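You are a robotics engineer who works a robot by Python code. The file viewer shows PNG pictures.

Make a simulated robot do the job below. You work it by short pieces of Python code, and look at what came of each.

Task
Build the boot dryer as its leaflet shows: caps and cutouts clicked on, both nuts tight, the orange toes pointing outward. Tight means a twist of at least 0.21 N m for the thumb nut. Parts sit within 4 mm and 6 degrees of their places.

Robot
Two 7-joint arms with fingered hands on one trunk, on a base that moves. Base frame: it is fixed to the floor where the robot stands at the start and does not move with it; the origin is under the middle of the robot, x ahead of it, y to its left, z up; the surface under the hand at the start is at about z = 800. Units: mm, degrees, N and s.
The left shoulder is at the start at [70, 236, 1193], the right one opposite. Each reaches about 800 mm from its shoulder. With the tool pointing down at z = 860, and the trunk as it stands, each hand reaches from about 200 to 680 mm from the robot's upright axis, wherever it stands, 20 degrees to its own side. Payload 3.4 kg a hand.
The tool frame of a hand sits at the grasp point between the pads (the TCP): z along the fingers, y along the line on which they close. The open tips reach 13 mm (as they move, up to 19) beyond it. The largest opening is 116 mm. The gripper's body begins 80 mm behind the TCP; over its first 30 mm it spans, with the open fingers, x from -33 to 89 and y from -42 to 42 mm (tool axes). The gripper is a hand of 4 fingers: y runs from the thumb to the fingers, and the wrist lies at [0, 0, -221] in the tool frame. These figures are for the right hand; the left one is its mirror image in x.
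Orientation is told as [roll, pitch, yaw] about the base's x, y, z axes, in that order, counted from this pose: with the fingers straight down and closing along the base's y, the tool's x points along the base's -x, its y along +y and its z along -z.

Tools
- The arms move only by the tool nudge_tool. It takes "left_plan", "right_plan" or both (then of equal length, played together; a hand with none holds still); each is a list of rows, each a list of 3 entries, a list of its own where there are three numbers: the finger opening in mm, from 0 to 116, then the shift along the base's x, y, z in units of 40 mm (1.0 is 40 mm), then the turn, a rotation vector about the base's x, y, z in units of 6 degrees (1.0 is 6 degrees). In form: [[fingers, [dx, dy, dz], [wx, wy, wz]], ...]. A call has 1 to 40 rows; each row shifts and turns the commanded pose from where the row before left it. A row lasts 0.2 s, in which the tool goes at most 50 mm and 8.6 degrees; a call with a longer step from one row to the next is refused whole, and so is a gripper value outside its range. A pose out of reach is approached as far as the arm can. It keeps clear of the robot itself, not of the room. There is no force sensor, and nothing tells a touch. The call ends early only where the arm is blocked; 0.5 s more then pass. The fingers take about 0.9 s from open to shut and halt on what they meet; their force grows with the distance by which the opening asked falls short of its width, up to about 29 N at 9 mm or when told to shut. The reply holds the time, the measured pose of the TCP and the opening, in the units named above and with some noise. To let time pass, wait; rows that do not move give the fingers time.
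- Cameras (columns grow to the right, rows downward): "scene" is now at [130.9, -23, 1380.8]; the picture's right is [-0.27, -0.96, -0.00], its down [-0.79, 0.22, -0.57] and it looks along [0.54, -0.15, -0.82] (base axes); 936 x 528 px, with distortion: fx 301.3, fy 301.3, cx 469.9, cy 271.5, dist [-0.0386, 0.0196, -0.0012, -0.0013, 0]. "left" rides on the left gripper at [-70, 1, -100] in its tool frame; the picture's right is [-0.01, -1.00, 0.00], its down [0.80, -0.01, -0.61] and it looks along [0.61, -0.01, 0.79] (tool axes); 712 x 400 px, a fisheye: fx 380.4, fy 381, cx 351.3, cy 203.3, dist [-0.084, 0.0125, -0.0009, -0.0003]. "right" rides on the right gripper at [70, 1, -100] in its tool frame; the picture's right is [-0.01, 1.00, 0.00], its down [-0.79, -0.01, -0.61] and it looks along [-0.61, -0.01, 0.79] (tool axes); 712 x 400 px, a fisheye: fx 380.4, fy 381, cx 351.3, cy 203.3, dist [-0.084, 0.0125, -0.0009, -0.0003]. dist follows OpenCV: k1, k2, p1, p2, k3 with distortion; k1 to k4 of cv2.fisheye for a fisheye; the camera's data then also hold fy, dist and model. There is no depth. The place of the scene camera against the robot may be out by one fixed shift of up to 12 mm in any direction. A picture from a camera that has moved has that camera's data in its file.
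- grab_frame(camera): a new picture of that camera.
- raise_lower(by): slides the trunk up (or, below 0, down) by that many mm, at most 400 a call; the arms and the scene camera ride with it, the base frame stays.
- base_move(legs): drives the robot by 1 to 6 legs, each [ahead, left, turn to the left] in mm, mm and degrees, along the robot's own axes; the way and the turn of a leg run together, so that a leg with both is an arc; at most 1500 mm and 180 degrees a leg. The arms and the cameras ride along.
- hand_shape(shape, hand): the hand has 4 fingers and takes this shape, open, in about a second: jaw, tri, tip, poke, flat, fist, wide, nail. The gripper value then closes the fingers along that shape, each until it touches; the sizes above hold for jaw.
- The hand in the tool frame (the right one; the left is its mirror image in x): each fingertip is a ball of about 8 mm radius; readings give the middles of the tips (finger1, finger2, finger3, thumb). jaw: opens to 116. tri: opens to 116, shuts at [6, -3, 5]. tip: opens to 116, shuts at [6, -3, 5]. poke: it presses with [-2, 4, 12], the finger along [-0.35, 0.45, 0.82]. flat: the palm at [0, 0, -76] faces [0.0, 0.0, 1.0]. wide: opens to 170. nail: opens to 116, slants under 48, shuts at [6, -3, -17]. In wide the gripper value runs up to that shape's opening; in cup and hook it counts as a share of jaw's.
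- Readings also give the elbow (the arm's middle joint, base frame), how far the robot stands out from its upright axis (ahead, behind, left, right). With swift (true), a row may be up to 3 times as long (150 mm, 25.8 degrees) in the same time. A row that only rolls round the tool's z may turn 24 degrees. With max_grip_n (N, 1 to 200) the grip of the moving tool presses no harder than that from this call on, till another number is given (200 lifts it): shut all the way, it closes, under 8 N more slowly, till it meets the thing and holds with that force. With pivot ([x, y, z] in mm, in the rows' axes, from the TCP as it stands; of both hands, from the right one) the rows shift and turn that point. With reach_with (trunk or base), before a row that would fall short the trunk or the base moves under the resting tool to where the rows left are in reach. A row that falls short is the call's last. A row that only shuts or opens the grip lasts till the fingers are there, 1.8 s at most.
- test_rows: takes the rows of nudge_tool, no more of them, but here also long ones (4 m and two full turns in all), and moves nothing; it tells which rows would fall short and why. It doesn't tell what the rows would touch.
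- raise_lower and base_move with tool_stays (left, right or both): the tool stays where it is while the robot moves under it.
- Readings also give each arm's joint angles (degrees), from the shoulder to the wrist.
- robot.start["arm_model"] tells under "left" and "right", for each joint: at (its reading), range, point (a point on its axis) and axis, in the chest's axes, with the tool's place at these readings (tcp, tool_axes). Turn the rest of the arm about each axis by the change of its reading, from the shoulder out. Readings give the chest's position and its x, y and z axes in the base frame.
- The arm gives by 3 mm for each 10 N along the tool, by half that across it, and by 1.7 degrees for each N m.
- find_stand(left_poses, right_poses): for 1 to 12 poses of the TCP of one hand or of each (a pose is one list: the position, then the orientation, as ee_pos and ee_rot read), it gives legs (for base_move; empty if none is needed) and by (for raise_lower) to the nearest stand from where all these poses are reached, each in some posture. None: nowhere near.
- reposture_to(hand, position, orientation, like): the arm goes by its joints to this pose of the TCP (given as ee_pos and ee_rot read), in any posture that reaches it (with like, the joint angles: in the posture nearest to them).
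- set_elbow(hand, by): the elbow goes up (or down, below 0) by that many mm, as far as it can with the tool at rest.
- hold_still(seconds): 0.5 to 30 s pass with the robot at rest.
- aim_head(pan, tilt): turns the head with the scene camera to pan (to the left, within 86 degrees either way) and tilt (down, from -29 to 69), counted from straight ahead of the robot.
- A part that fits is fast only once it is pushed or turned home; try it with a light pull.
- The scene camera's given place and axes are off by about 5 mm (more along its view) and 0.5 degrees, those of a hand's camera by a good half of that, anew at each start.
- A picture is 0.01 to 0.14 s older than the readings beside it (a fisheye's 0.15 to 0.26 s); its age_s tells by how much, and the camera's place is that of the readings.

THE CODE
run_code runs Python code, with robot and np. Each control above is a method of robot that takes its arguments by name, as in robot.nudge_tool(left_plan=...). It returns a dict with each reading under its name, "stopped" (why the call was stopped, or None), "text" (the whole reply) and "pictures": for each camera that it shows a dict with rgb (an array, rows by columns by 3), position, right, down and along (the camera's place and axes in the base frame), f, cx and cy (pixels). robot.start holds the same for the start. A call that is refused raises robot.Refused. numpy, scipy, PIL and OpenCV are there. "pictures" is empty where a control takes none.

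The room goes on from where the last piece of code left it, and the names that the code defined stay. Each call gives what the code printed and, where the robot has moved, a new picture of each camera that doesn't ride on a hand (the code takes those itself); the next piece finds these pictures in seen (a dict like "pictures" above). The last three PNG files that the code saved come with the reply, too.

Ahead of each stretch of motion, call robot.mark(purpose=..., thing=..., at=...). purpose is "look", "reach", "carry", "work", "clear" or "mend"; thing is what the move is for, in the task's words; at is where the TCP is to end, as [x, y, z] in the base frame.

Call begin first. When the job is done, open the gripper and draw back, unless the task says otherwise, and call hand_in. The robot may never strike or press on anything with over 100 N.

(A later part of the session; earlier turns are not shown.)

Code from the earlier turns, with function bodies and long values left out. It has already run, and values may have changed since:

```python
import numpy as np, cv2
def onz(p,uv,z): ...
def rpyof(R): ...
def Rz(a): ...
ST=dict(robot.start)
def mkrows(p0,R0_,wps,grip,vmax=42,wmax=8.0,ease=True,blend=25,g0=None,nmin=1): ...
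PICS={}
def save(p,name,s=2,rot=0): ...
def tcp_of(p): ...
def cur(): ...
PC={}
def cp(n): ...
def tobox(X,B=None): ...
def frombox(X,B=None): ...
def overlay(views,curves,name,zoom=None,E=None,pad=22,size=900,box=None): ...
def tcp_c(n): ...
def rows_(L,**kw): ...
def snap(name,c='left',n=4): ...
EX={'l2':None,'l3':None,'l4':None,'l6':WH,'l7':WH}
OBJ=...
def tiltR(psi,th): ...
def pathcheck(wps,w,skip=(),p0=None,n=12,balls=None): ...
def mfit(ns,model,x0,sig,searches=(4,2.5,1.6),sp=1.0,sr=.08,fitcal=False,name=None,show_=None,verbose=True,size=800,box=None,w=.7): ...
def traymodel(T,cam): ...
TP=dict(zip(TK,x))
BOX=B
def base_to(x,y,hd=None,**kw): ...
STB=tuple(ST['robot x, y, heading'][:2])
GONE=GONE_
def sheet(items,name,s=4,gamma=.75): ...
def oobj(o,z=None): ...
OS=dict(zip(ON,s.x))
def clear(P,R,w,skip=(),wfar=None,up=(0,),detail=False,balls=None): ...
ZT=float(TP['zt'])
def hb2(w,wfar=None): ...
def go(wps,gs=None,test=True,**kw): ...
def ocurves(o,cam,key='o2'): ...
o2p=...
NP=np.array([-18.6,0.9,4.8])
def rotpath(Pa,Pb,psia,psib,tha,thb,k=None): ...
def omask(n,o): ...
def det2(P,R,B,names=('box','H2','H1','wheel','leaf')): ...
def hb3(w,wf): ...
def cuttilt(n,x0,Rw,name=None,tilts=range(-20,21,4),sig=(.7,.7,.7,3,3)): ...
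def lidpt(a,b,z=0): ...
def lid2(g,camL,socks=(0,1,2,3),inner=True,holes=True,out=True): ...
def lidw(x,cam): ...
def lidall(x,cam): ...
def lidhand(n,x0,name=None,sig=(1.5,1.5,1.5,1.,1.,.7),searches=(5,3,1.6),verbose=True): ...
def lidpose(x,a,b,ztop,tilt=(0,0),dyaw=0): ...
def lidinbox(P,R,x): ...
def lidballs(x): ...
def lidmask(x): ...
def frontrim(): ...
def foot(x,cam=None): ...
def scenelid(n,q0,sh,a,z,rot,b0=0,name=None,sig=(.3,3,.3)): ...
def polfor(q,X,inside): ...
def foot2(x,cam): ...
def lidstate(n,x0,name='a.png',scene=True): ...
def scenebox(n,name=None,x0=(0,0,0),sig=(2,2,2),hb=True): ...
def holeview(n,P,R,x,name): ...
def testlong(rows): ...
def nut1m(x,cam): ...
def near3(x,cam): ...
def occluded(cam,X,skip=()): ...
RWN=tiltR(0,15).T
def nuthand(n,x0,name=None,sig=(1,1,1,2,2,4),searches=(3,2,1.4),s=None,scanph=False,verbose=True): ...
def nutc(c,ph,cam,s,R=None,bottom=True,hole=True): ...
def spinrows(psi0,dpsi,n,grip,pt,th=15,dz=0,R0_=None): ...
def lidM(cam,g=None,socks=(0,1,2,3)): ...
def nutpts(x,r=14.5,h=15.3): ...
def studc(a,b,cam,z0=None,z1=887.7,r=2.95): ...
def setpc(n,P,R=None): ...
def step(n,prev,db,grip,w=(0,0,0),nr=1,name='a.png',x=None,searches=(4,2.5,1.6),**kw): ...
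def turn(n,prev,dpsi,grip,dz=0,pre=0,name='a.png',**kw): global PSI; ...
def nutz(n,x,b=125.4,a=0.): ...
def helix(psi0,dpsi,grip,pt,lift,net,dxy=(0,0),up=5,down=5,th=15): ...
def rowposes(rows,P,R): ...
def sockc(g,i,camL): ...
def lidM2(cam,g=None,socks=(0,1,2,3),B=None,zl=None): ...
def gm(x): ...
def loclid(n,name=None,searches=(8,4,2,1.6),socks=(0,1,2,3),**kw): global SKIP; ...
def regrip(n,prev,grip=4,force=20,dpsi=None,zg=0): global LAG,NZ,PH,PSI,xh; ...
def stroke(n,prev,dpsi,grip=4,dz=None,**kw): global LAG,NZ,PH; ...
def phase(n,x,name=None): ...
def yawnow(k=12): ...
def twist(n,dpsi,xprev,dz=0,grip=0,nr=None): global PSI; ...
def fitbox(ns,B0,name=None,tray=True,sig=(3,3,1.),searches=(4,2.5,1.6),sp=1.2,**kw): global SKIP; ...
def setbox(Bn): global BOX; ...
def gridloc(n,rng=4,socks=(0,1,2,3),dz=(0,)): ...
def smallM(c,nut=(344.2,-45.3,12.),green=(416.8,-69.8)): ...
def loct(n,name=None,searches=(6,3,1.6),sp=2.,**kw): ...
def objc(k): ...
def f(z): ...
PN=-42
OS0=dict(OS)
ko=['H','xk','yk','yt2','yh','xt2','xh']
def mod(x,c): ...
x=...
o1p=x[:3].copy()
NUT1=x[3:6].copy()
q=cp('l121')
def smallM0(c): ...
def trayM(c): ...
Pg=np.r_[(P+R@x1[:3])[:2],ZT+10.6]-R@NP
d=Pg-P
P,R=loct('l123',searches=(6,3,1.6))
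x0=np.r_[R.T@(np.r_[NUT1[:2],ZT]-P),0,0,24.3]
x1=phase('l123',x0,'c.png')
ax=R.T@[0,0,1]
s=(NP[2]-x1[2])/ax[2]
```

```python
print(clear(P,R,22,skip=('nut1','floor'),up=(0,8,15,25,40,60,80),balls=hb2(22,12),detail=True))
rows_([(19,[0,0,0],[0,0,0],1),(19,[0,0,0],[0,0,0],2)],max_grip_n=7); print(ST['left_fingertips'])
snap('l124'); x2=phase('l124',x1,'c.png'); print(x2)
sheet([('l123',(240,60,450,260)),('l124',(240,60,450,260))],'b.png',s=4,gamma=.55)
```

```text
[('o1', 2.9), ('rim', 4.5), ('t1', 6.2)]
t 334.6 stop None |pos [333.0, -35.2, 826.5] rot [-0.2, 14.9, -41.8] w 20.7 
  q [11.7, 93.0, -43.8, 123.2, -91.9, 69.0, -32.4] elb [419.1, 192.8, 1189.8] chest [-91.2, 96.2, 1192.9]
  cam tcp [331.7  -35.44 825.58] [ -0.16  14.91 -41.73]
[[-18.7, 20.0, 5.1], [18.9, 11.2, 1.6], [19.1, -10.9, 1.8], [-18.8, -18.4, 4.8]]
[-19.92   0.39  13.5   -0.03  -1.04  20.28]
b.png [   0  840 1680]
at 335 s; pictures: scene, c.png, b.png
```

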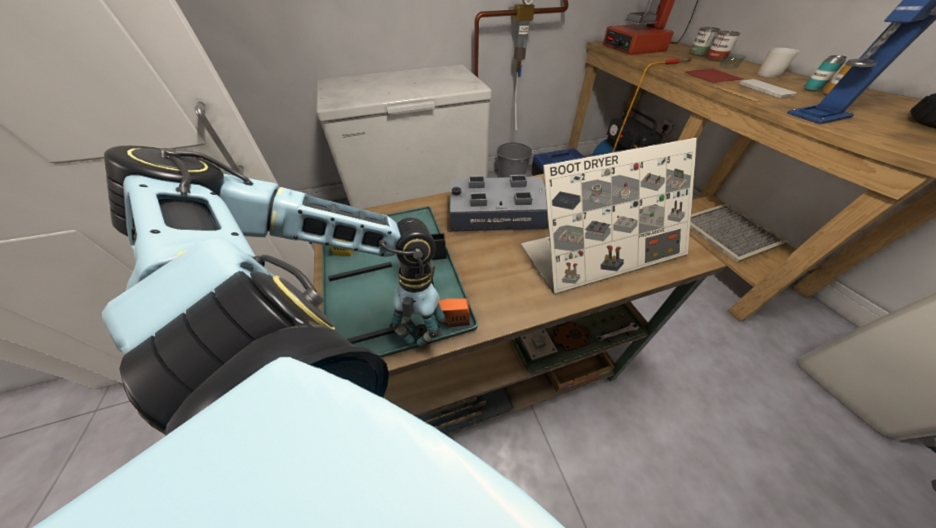

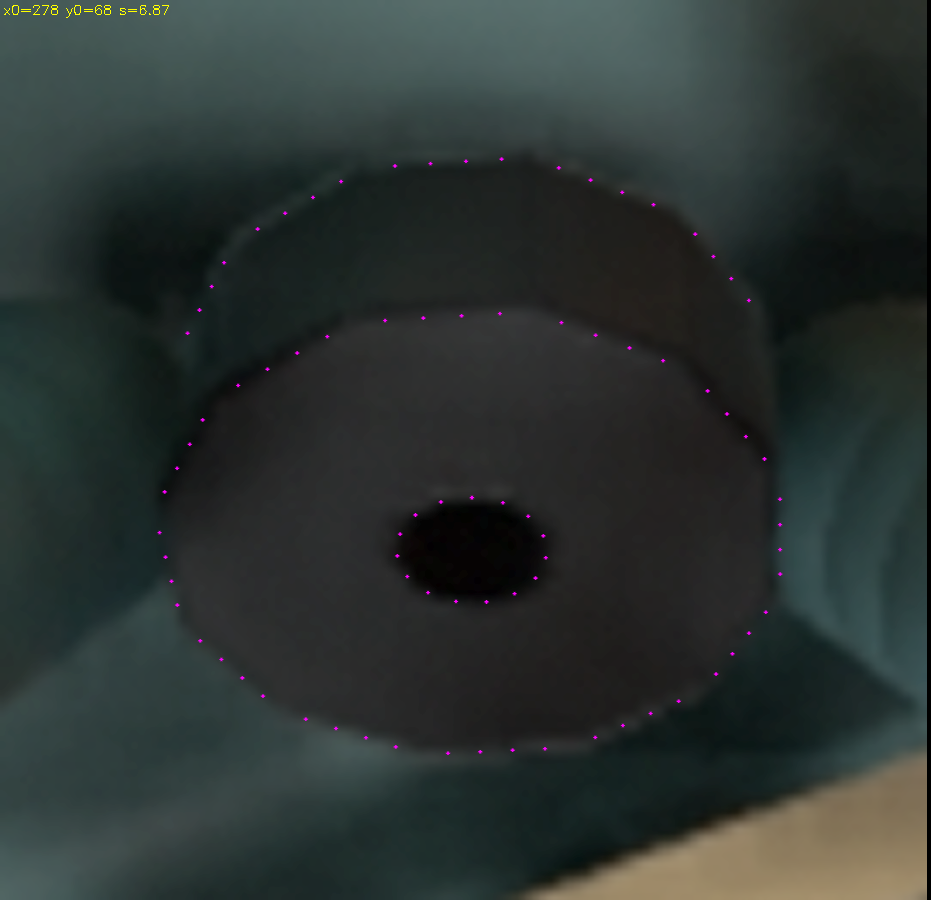

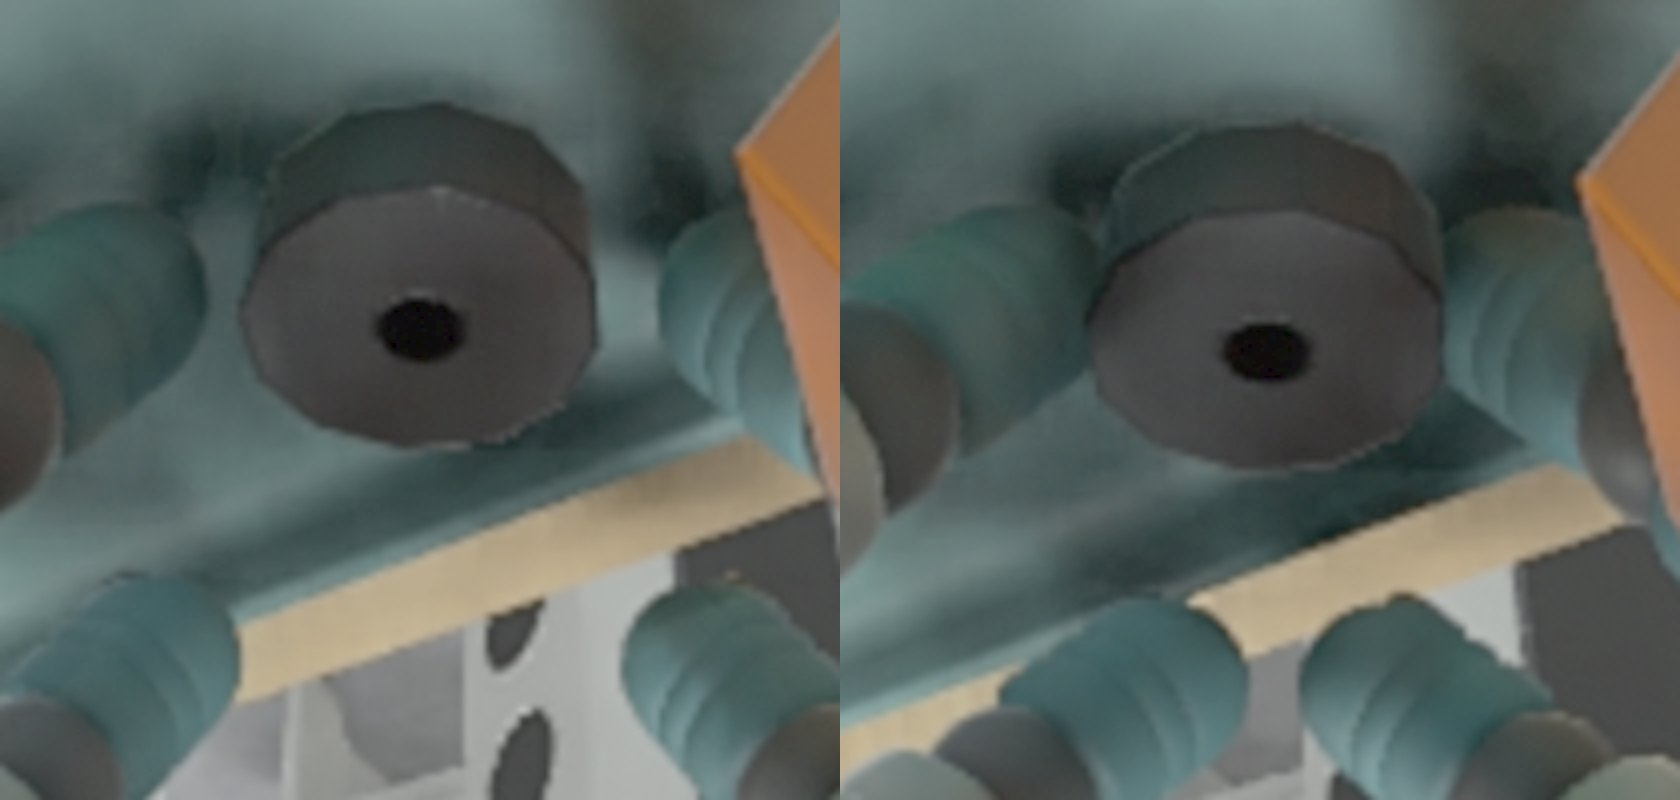

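```python
GONE.add('nut1'); OBJ.pop('nut1')
xdir=np.array([R[0,0],R[1,0],0]); xdir/=np.linalg.norm(xdir)
robot.mark(purpose='carry',thing='thumb nut',at=[float(v) for v in frombox([0,-125.4,880.5])-tiltR(170,15)@x2[:3]])
rows_([(19,np.array([0,0,6])+xdir*0.5,[0,0,0],1),(19,np.array([0,0,26])+xdir*2.5,[0,0,0],2),(19,np.array([0,0,36])+xdir*2,[0,0,0],2)])
snap('l125'); x3=phase('l125',x2,'c.png'); print(x3,ST['left_fingertips']); save(PICS['l125'],'b.png')
```

```text
t 336.3 stop None |pos [327.1, -31.0, 895.4] rot [-0.1, 14.9, -41.8] w 20.5 
  q [16.9, 104.5, -40.8, 130.8, -80.6, 70.8, -33.0] elb [406.4, 204.5, 1244.4] chest [-91.2, 96.2, 1192.9]
  cam tcp [328.21 -29.91 893.81] [ -0.13  14.86 -41.84]
[-20.15   0.39  13.24   0.66  -0.99  20.32] [[-19.9, 19.2, 3.9], [19.1, 9.6, 2.3], [18.1, -10.0, 2.0], [-18.8, -18.4, 4.8]]
at 336 s; pictures: scene, c.png, b.png
```

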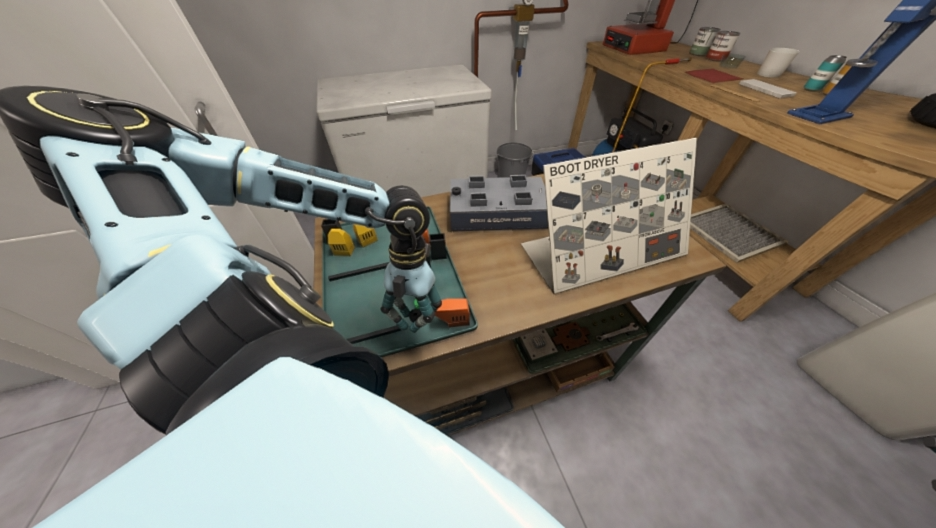

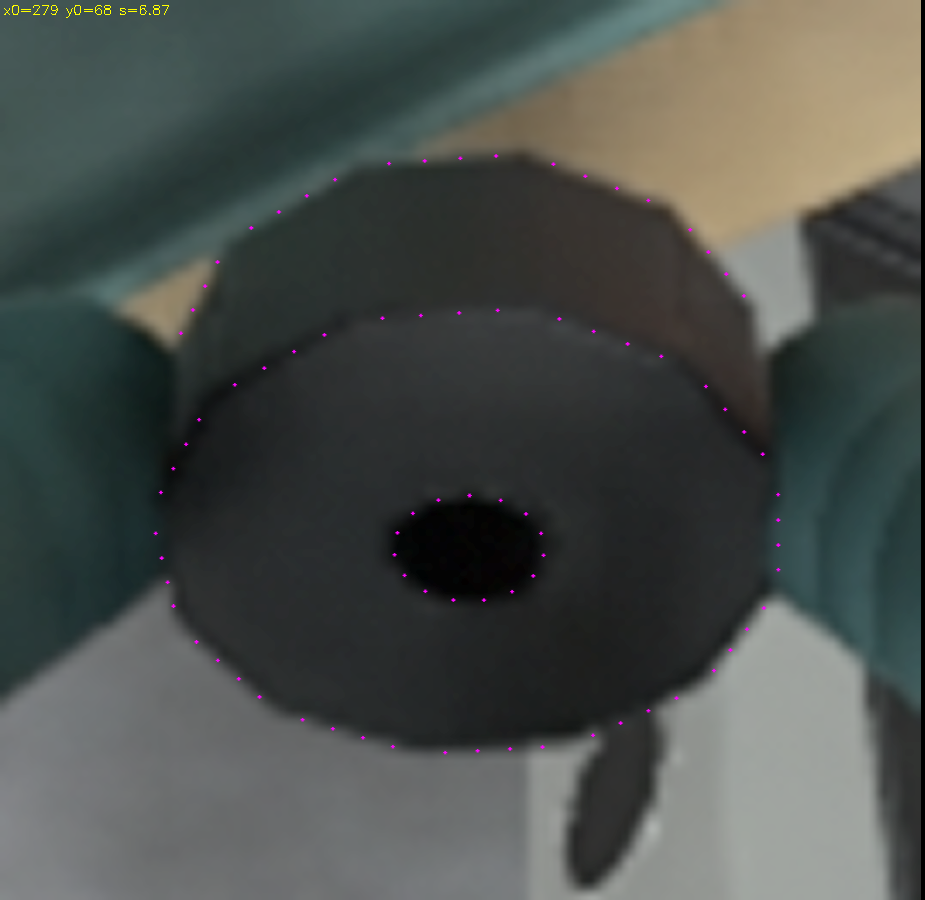

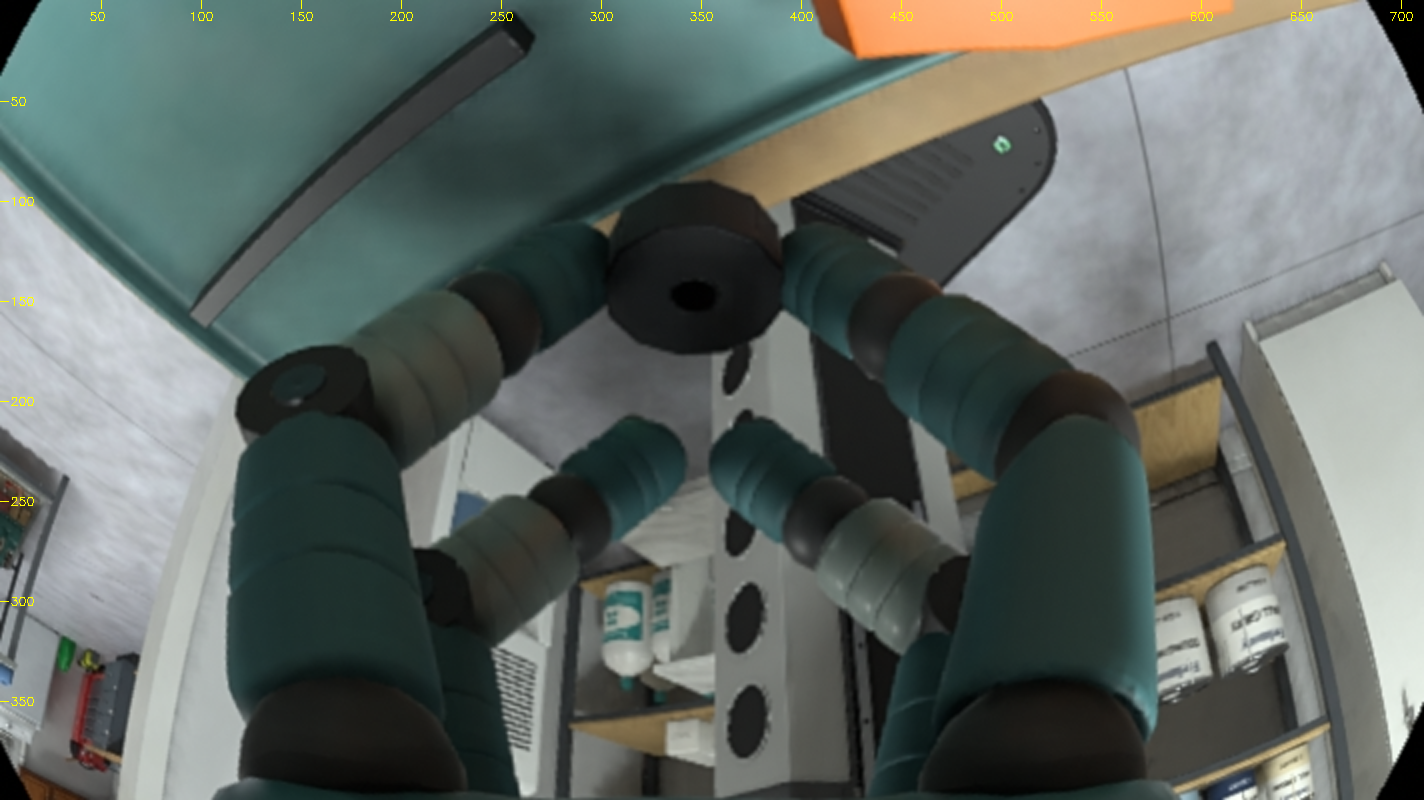

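```python
xh=x3.copy(); P,R=cur()
balls=np.vstack([hb2(22,6),[[*(xh[:3]+RWN@[0,0,7]),16]]])
w=[(np.array([335,-18,960]),tiltR(-36,15)),(np.array([380,0,1000]),tiltR(-10,15))]+rotpath([380,0,1000],np.array([520,0,1005]),-10,60,15,15)
print(pathcheck(w,22,balls=balls))
r=go(w,vmax=36,wmax=8.2)
snap('l126'); print(phase('l126',xh))
if r is not None: base_to(*STB)
snap('l127'); print(phase('l127',xh)); save(PICS['l127'],'b.png')
```

```text
([('o1', 26.1), ('t1', 26.5), ('rim', 60.8)], array([329., -29., 900.]))
t 339.9 stop None |pos [521.2, -0.9, 1006.0] rot [0.0, 15.1, 59.9] w 20.5 
  q [25.2, 129.9, -54.4, 103.9, -40.4, 59.8, 10.4] elb [348.5, 240.9, 1340.6] chest [-91.0, 96.6, 1192.9]
  rows 15 cam tcp [ 521.22   -0.95 1005.45] [ 0.1  15.13 59.86]
  err [ 1.22 -0.95  0.45] q [25.2, 129.9, -54.4, 103.9, -40.4, 59.8, 10.4] elbow [348.5, 240.9, 1340.6]
[-20.48   0.56  13.12   0.97  -2.21  20.06]
base [-21.7, -176.9, -69.7] None chest [-22.1, -180.1, 1192.8] tcp [ 590.8 -278.4 1005.3]
[-20.35   0.23  12.52   0.63  -0.58  20.04]
at 343 s; pictures: scene, b.png
```

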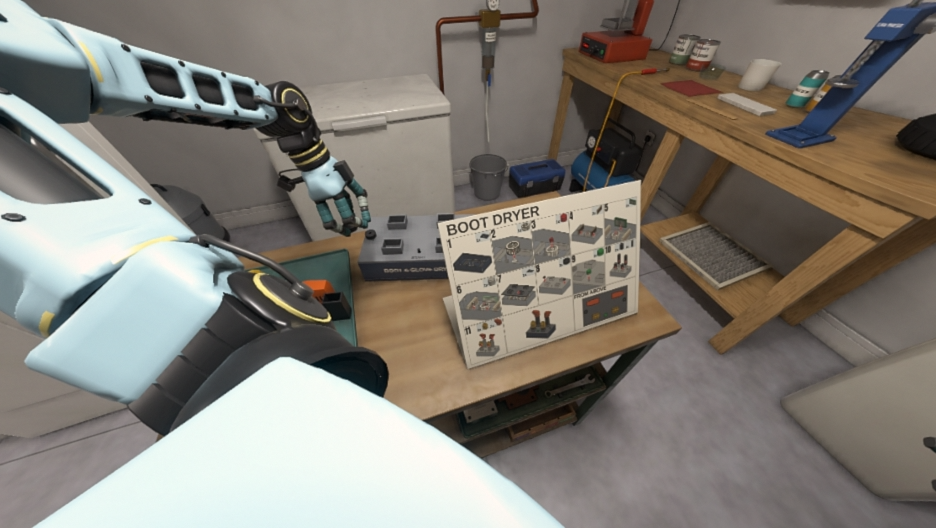

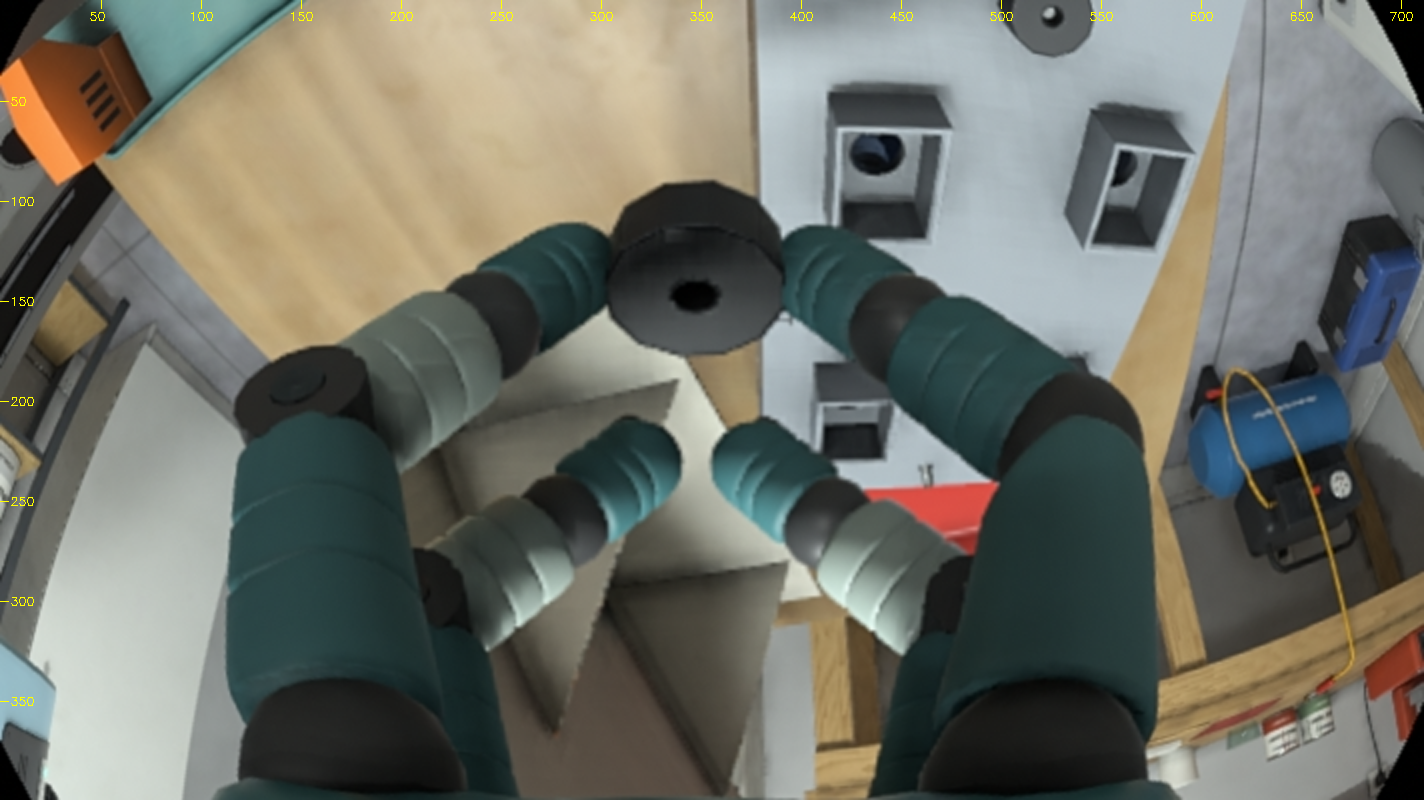

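```python
EX['l127']=nutpts(xh); PC['l127']=np.zeros(6); gridloc('l127',rng=6)
P,R=loclid('l127','a.png',searches=(3,2,1.5),size=900); off=tcp_of(PICS['l127'])[0]-P; print('off',off,rpyof(tcp_of(PICS['l127'])[1]))
q=cp('l127'); U=lambda p:0.9836*p[0]-0.1805*p[1]
for u in ((338,190),(220,215),(393,281),(305,298)):
    p=onz(q,u,806); print(u,p,U(p))
for u in ((275,366),(362,398)):
    for z in (950,1000,1050): p=onz(q,u,z); print(u,p,U(p))
print(U(frombox([0,-125.4,0])))
```

```text
[(121.1, 0.0, 3.0, 0.0), (105.6, 0.0, 2.0, 0.0), (101.8, -2.0, -1.0, 0.0), (100.3, 1.0, 5.0, 0.0)]
l127 [-1.39 -1.19 -0.42  0.1   0.07  0.01] n 198 med 0.15
  tcp in box [-100.91  105.82 1004.48] [-0.03 14.96 59.79]
off [ 0.48 -1.66  0.85] [ 0.02 15.06 59.76]
(338, 190) [ 459.97 -478.8   806.  ] 538.8535198642588
(220, 215) [ 298.33 -445.93  806.  ] 373.92359749055834
(393, 281) [ 418.08 -725.92  806.  ] 542.249276155273
(305, 298) [ 246.49 -715.05  806.  ] 371.5162779256239
(275, 366) [ 232.06 -662.48  950.  ] 347.8333812397937
(275, 366) [ 385.18 -486.38 1000.  ] 466.65013666516967
(275, 366) [ 538.29 -310.27 1050.  ] 585.4668920905455
(362, 398) [  181.51 -1061.19   950.  ] 370.07415627972046
(362, 398) [ 353.71 -734.55 1000.  ] 480.49373061663994
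(362, 398) [ 525.91 -407.9  1050.  ] 590.9133049535593
667.1539732100879
at 343 s; pictures: a.png
```

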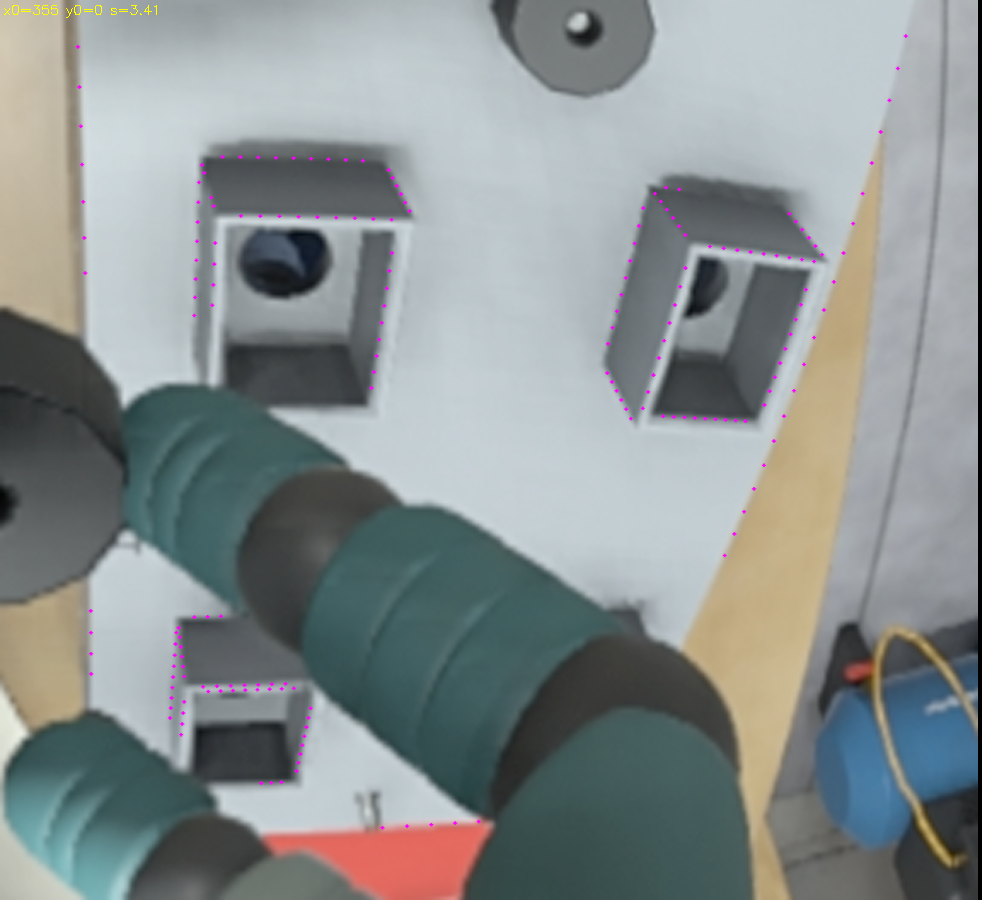

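```python
xh=np.array([-20.3,0.4,13.1,0.6,-0.9,20.1]); STUD=-125.4; PSI=164.
Rs=tiltR(PSI,15); Ps=frombox([0,STUD,895.5])-Rs@xh[:3]
w=rotpath(P,Ps+[0,8,26],59.8,PSI-4,15,15)+[(Ps,Rs)]
print(pathcheck(w,22,balls=balls,p0=(P,R)))
rows=mkrows(P,R,w,19,vmax=34,wmax=8.3)
t=testlong(rows+spinrows(PSI,-316,38,19,xh[:3],dz=-0.4)); print(len(rows),t)
if 'fall short' not in t:
    go([(p+off,r) for p,r in w],vmax=34,wmax=8.3)
    snap('l128'); EX['l128']=nutpts(xh); setpc('l128',tcp_of(PICS['l128'])[0]-off); gridloc('l128',rng=4,dz=(-1.5,0,1.5))
    P,R=loclid('l128','a.png',searches=(3,2,1.5),size=900); x2=nuthand('l128',xh); print('nut bottom',tobox(P+R@xh[:3]),tobox(P+R@x2[:3]))
    q=cp('l128'); overlay([q],[studc(0,STUD,q['position'])],'b.png',box=(300,55,395,185),size=900)
```

```text
([('box', -1.6), ('sRR', 18.7), ('sFR', 22.1)], array([ 597., -533.,  913.]))
14 every row is in reach
left fingertips at the last pose, as now bent (base frame): [[590.0, -549.0, 890.0], [616.0, -522.0, 903.0], [608.0, -507.0, 903.0], [572.0, -515.0, 890.0]]
t 346.2 stop None |pos [595.3, -533.3, 913.6] rot [-0.2, 14.9, 164.1] w 20.1 
  q [-52.7, 141.2, 11.1, 80.1, -59.7, 45.1, 158.6] elb [448.9, -281.7, 1301.2] chest [-19.7, -182.2, 1191.0]
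  rows 14 cam tcp [ 596.07 -533.57  914.22] [ -0.1   14.93 164.14]
  err [-1.35  0.98 -0.03] q [-52.7, 141.2, 11.1, 80.1, -59.7, 45.1, 158.6] elbow [448.9, -281.7, 1301.2]
[(118.8, -1.0, 1.0, 0.0), (90.5, -2.0, 1.0, 0.0), (84.0, -4.0, -2.0, 1.5), (75.3, -4.0, 2.0, 0.0)]
l128 [ 2.12 -2.53 -1.93 -0.11 -0.08  0.04] n 199 med 0.16
  tcp in box [  12.21 -121.88  913.57] [ -0.08  15.04 164.06]
fit [-19.83   0.27  13.62   0.32  -1.24  18.49] n 60 med|r| 0.13 inl 0.93
nut bottom [  -3.7  -124.99  895.65] [  -3.15 -124.76  895.27]
at 346 s; pictures: scene, a.png, b.png
```

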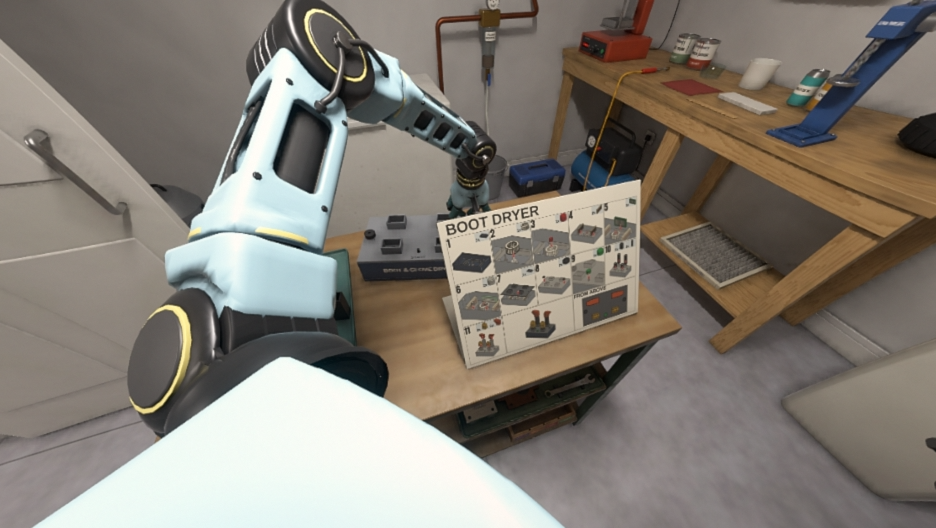

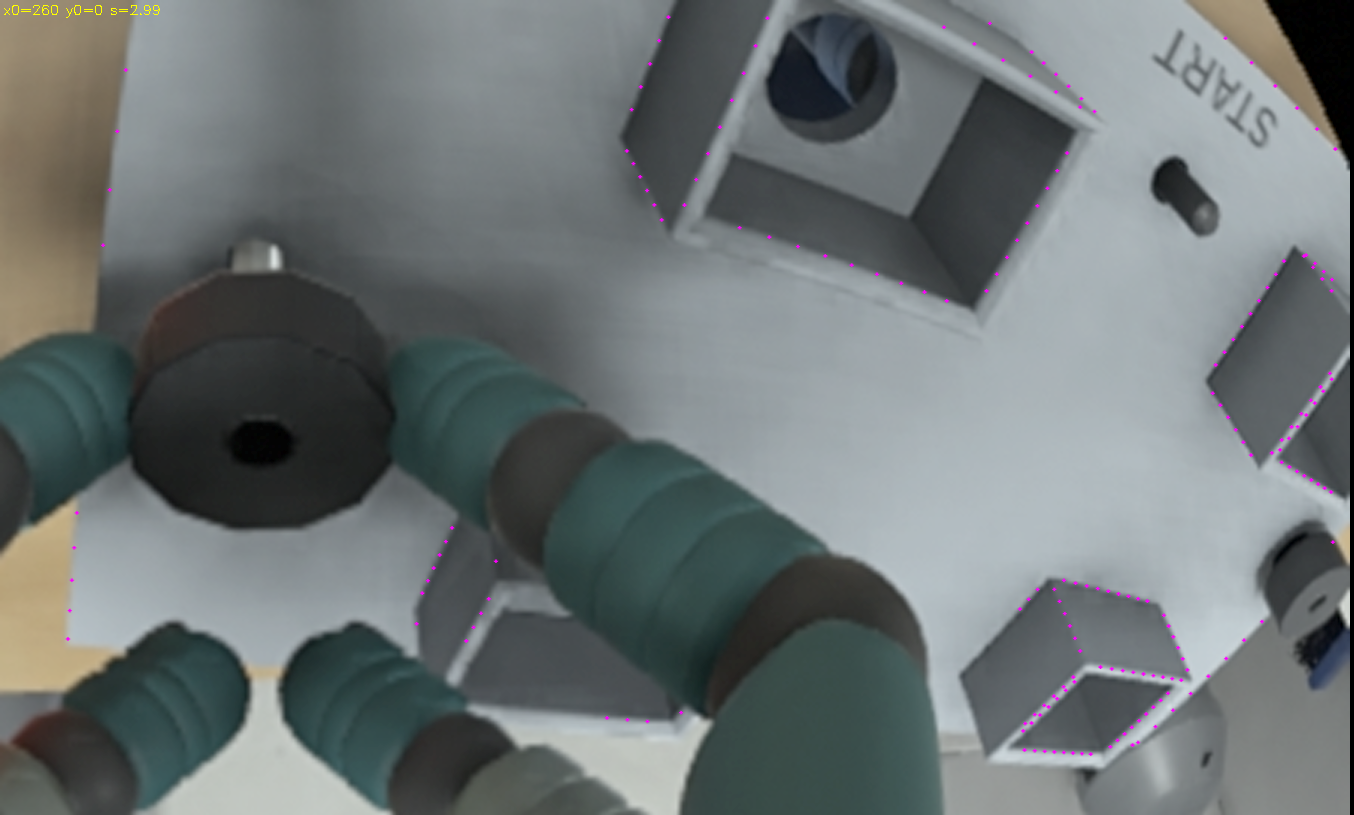

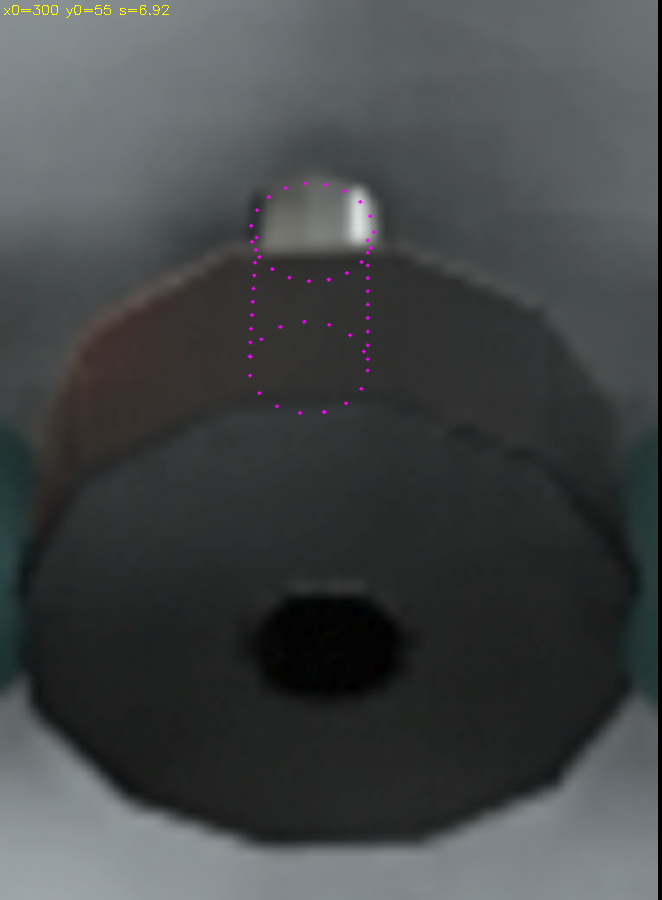

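```python
xh=np.array([-20.05,0.32,13.35,0.4,-1.0,19.])
P0=P.copy(); d=Rz(BOX[3])@np.array([3.1,-0.3,-5.0])
rows_([(19,d*[.75,.75,.5],[0,0,0],1),(19,d*[.25,.25,.5],[0,0,0],1),(19,[0,0,0],[0,0,0],1)])
snap('l129'); EX['l129']=nutpts(xh); setpc('l129',P0+d)
P,R=loclid('l129','a.png',searches=(5,3,2,1.5),size=900); x2=nuthand('l129',xh); print('nut bottom',tobox(P+R@xh[:3]),tobox(P+R@x2[:3]))
q=cp('l129'); overlay([q],[studc(0,STUD,q['position'])],'b.png',box=(300,55,395,185),size=900)
```

```text
t 347.5 stop None |pos [598.5, -536.8, 909.3] rot [-0.3, 14.9, 164.0] w 21.4 
  q [-54.1, 141.4, 11.6, 78.7, -59.2, 44.9, 157.9] elb [448.8, -286.6, 1296.1] chest [-19.6, -182.4, 1191.0]
  cam tcp [ 599.5  -535.45  910.48] [ -0.32  14.91 164.04]
l129 [ 1.62 -3.47 -1.77 -0.01 -0.04  0.03] n 168 med 0.17
  tcp in box [  15.61 -122.59  908.84] [ -0.32  14.92 163.99]
fit [-19.99   0.09  13.84   0.57  -1.73  19.55] n 64 med|r| 0.18 inl 0.86
nut bottom [  -0.06 -125.51  890.78] [   0.08 -125.25  890.32]
at 347 s; pictures: scene, a.png, b.png
```

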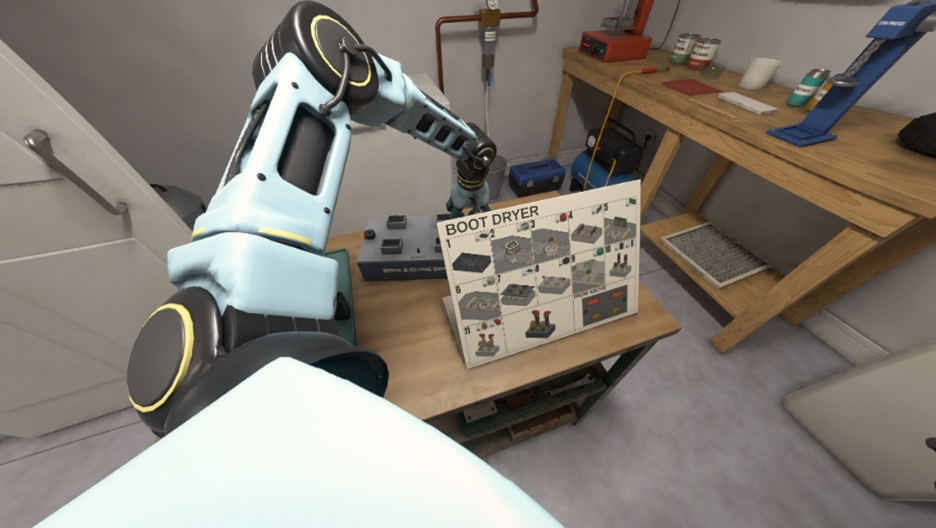

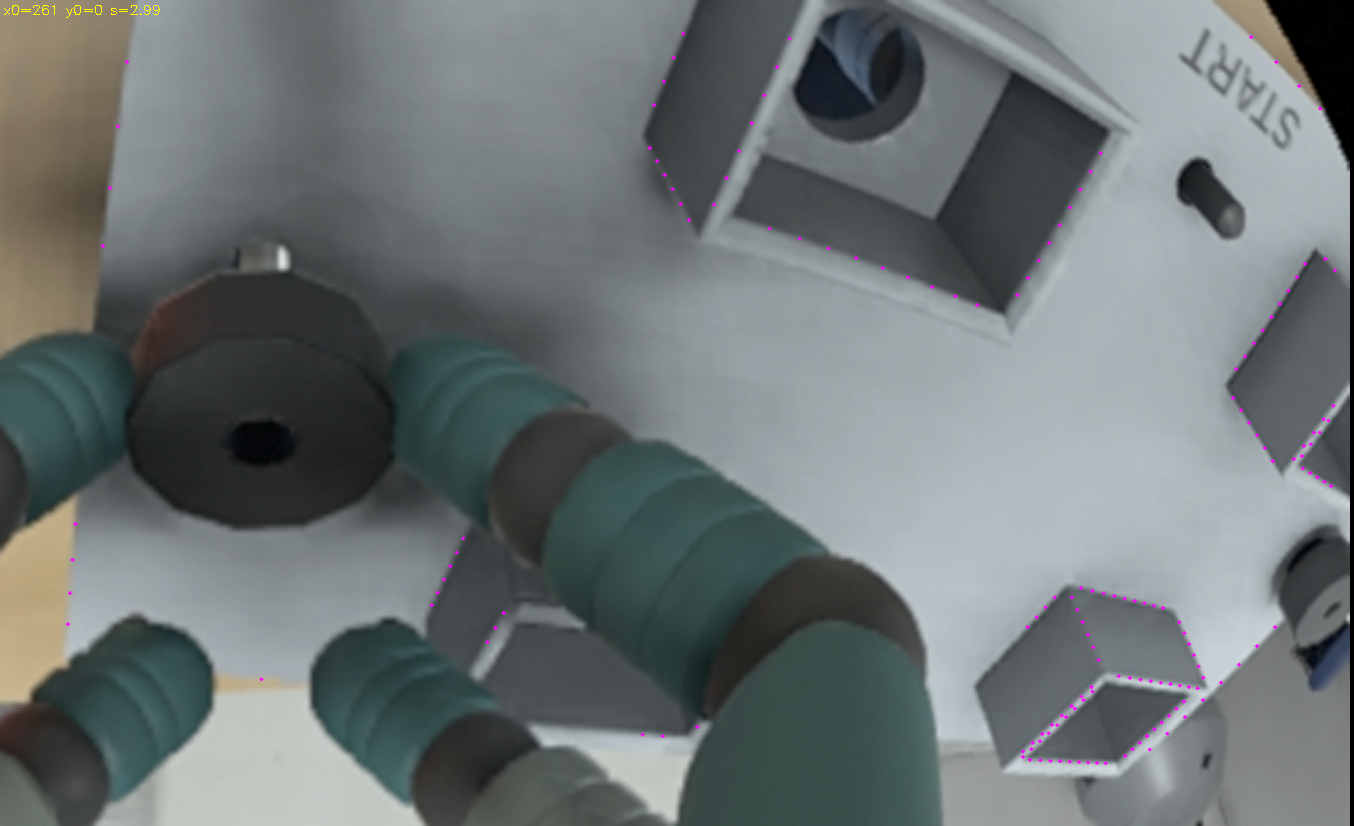

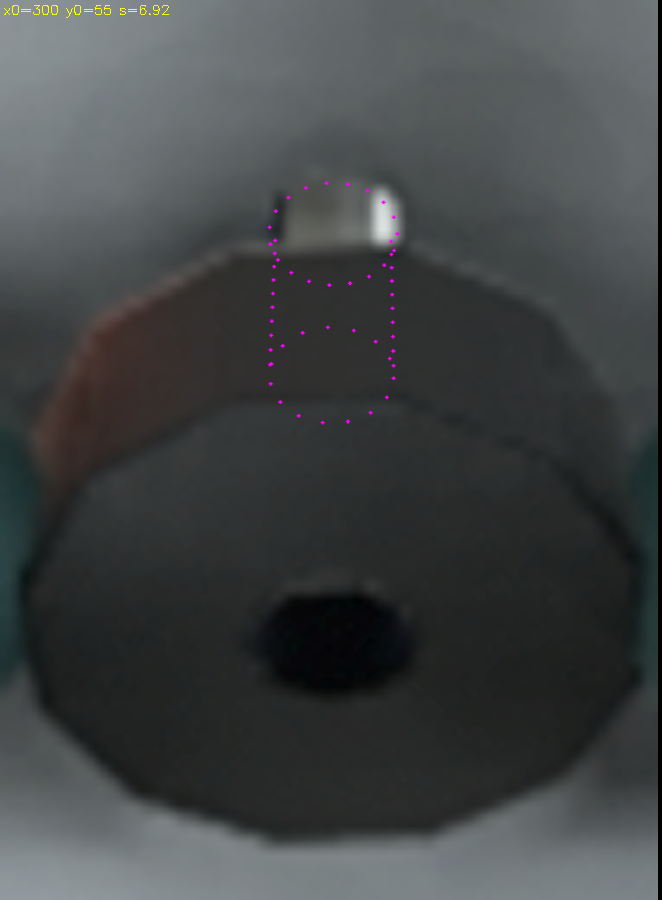

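```python
P0=P.copy(); d=Rz(BOX[3])@np.array([-0.2,0.2,-12.3])
rows_([(19,d*[1,1,.12],[0,0,0],1),(19,d*[0,0,.88],[0,0,0],5),(19,[0,0,0],[0,0,0],1)])
snap('l130'); EX['l130']=nutpts(xh); setpc('l130',P0+d+[0,0,2])
P,R=loclid('l130','a.png',searches=(6,4,2,1.5),size=900); x2=phase('l130',xh,'c.png'); print(x2); nutz('l130',x2,b=STUD); print('lag',P[2]-P0[2]-d[2])
```

```text
t 349.6 stop None |pos [598.3, -537.2, 899.0] rot [-0.3, 14.8, 164.0] w 19.9 
  q [-56.4, 141.7, 12.1, 77.6, -59.0, 44.0, 157.8] elb [449.5, -288.9, 1286.0] chest [-20.4, -181.3, 1190.7]
  cam tcp [ 597.95 -535.66  899.63] [ -0.27  14.82 164.01]
l130 [ 1.7  -2.55 -0.95 -0.02  0.01  0.08] n 167 med 0.18
  tcp in box [  15.47 -123.05  898.24] [ -0.34  14.84 163.95]
[-20.37  -0.49  12.74   0.45  -1.37  17.25]
l130 free [  -0.82 -125.23  880.71] on axis [  -0.06 -125.09  879.86] in hand [-19.83  -0.49  13.76] phase 17.3
lag 1.69548687608226
at 350 s; pictures: scene, a.png, c.png
```

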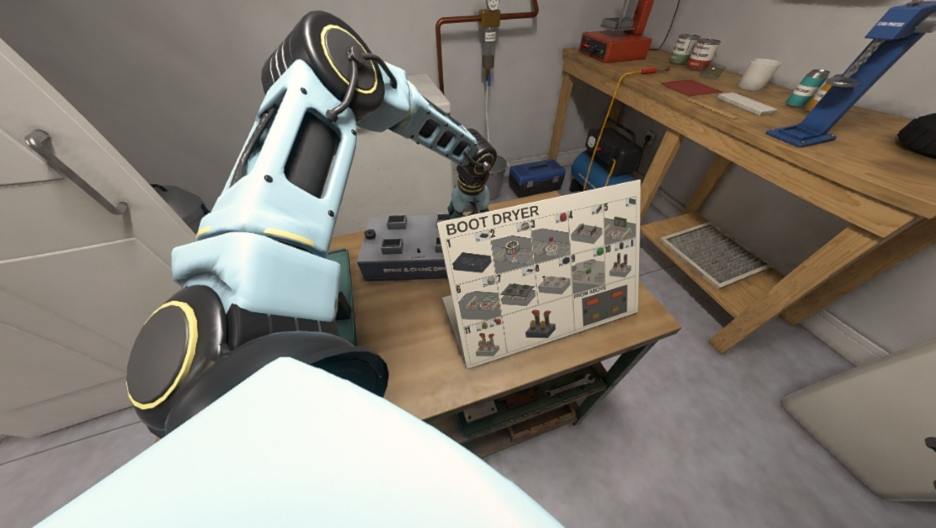

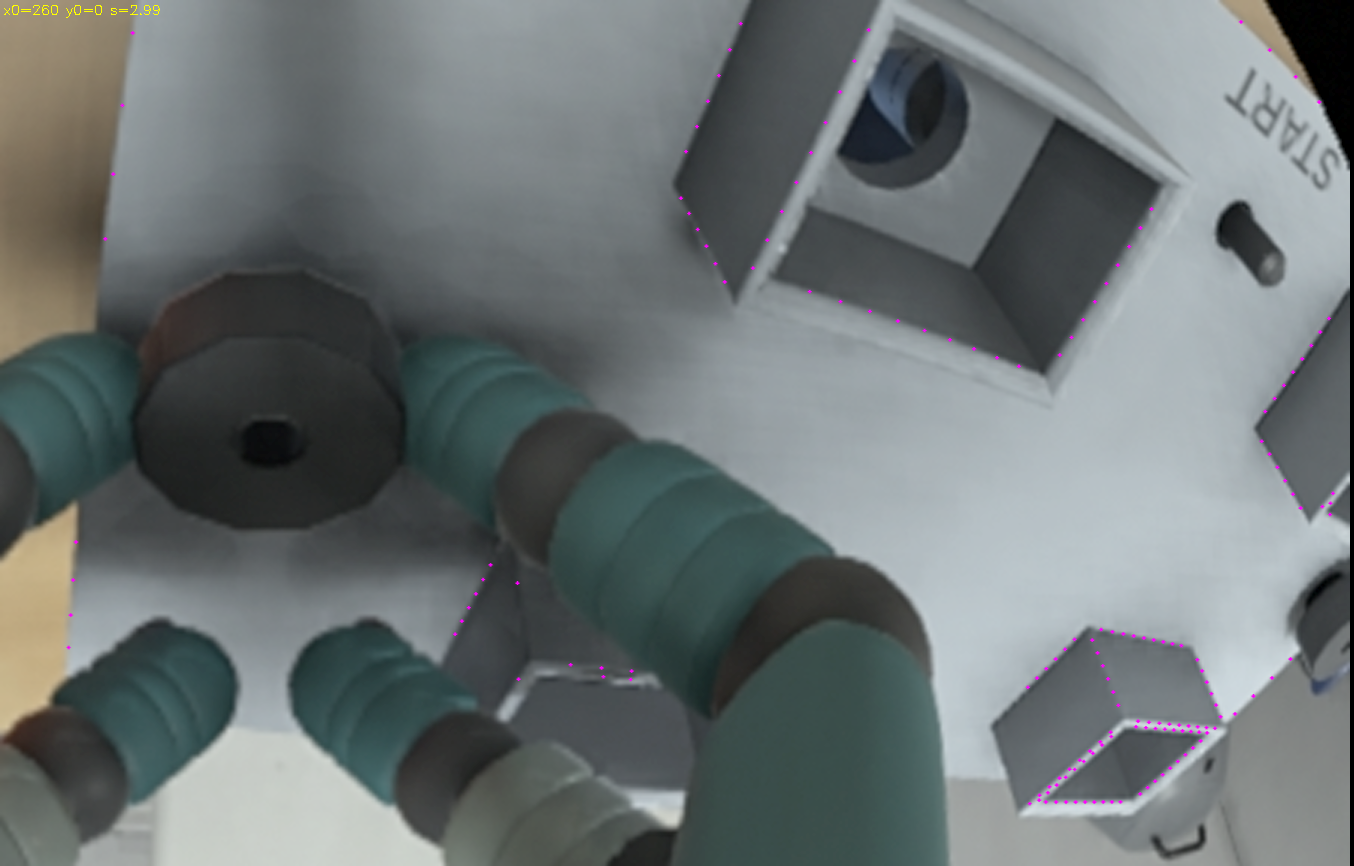

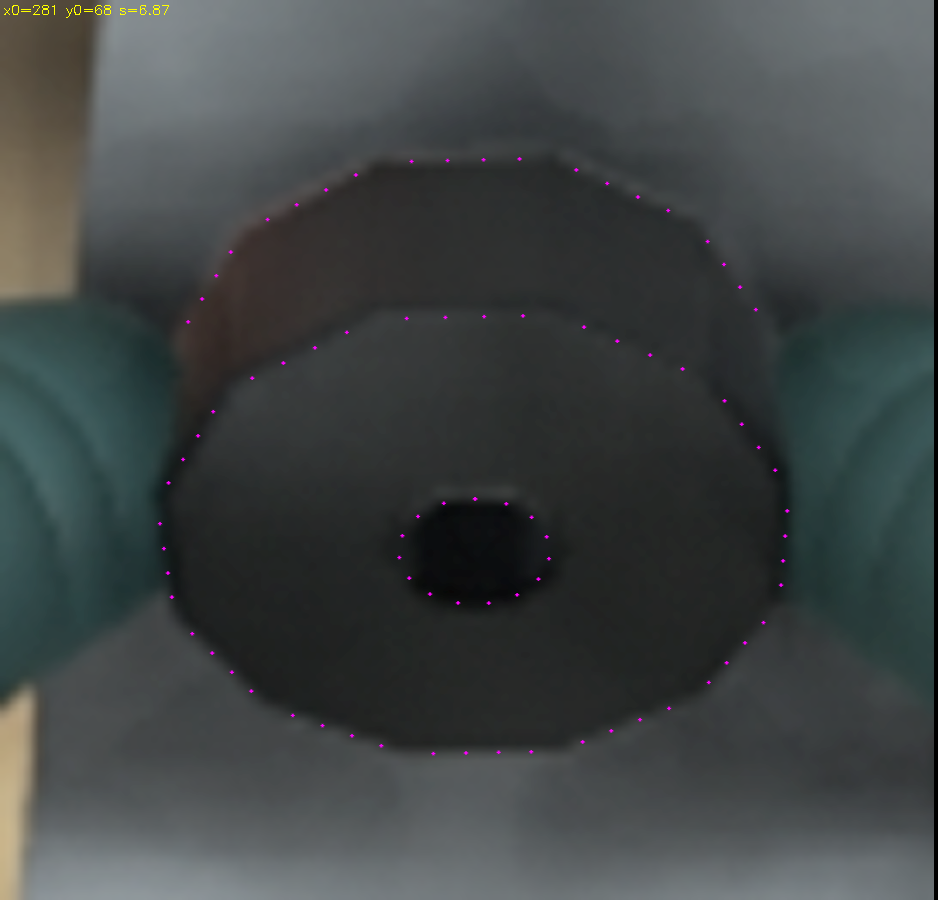

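```python
robot.mark(purpose='work',thing='thumb nut',at=[float(v) for v in P-[0,0,4]])
xh=np.array([-20.2,-0.2,13.1,0,0,17.3]); PH=17.3; NZ=880.5; LAG=1.7; PSIEND=-152; PSIMAX=154; TOT=0
x2=stroke('l131','l130',PSIEND-PSI,dz=-0.9,pre=1,max_grip_n=20); TOT+=316
```

```text
Traceback (most recent call last):
  File "code230", line 3, in <module>
    x2=stroke('l131','l130',PSIEND-PSI,dz=-0.9,pre=1,max_grip_n=20); TOT+=316
  File "code196", line 23, in stroke
    N=int(np.ceil(abs(dpsi)/8.4)); t=robot.test_rows(left_plan=spinrows(PSI,dpsi,N,grip,xh[:3]))['text']; assert 'fall short' not in t,t
                                                                                                                 ^^^^^^^^^^^^^^^^^^^^^
AssertionError: left hand would fall short: row 19, 25, 28, 30, 32, 34, 36 (row 19: joint 1, 2 at its end (1 is at the shoulder); short by 2.0 mm and 8.0 degrees; another posture of the arm reaches the last pose; with reach_with the robot looks for a place from which the rows are in reach)
left fingertips at the last pose, as now bent (base frame): [[592.0, -550.0, 888.0], [619.0, -524.0, 900.0], [611.0, -508.0, 900.0], [574.0, -515.0, 887.0]]
at 350 s; pictures: scene
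```

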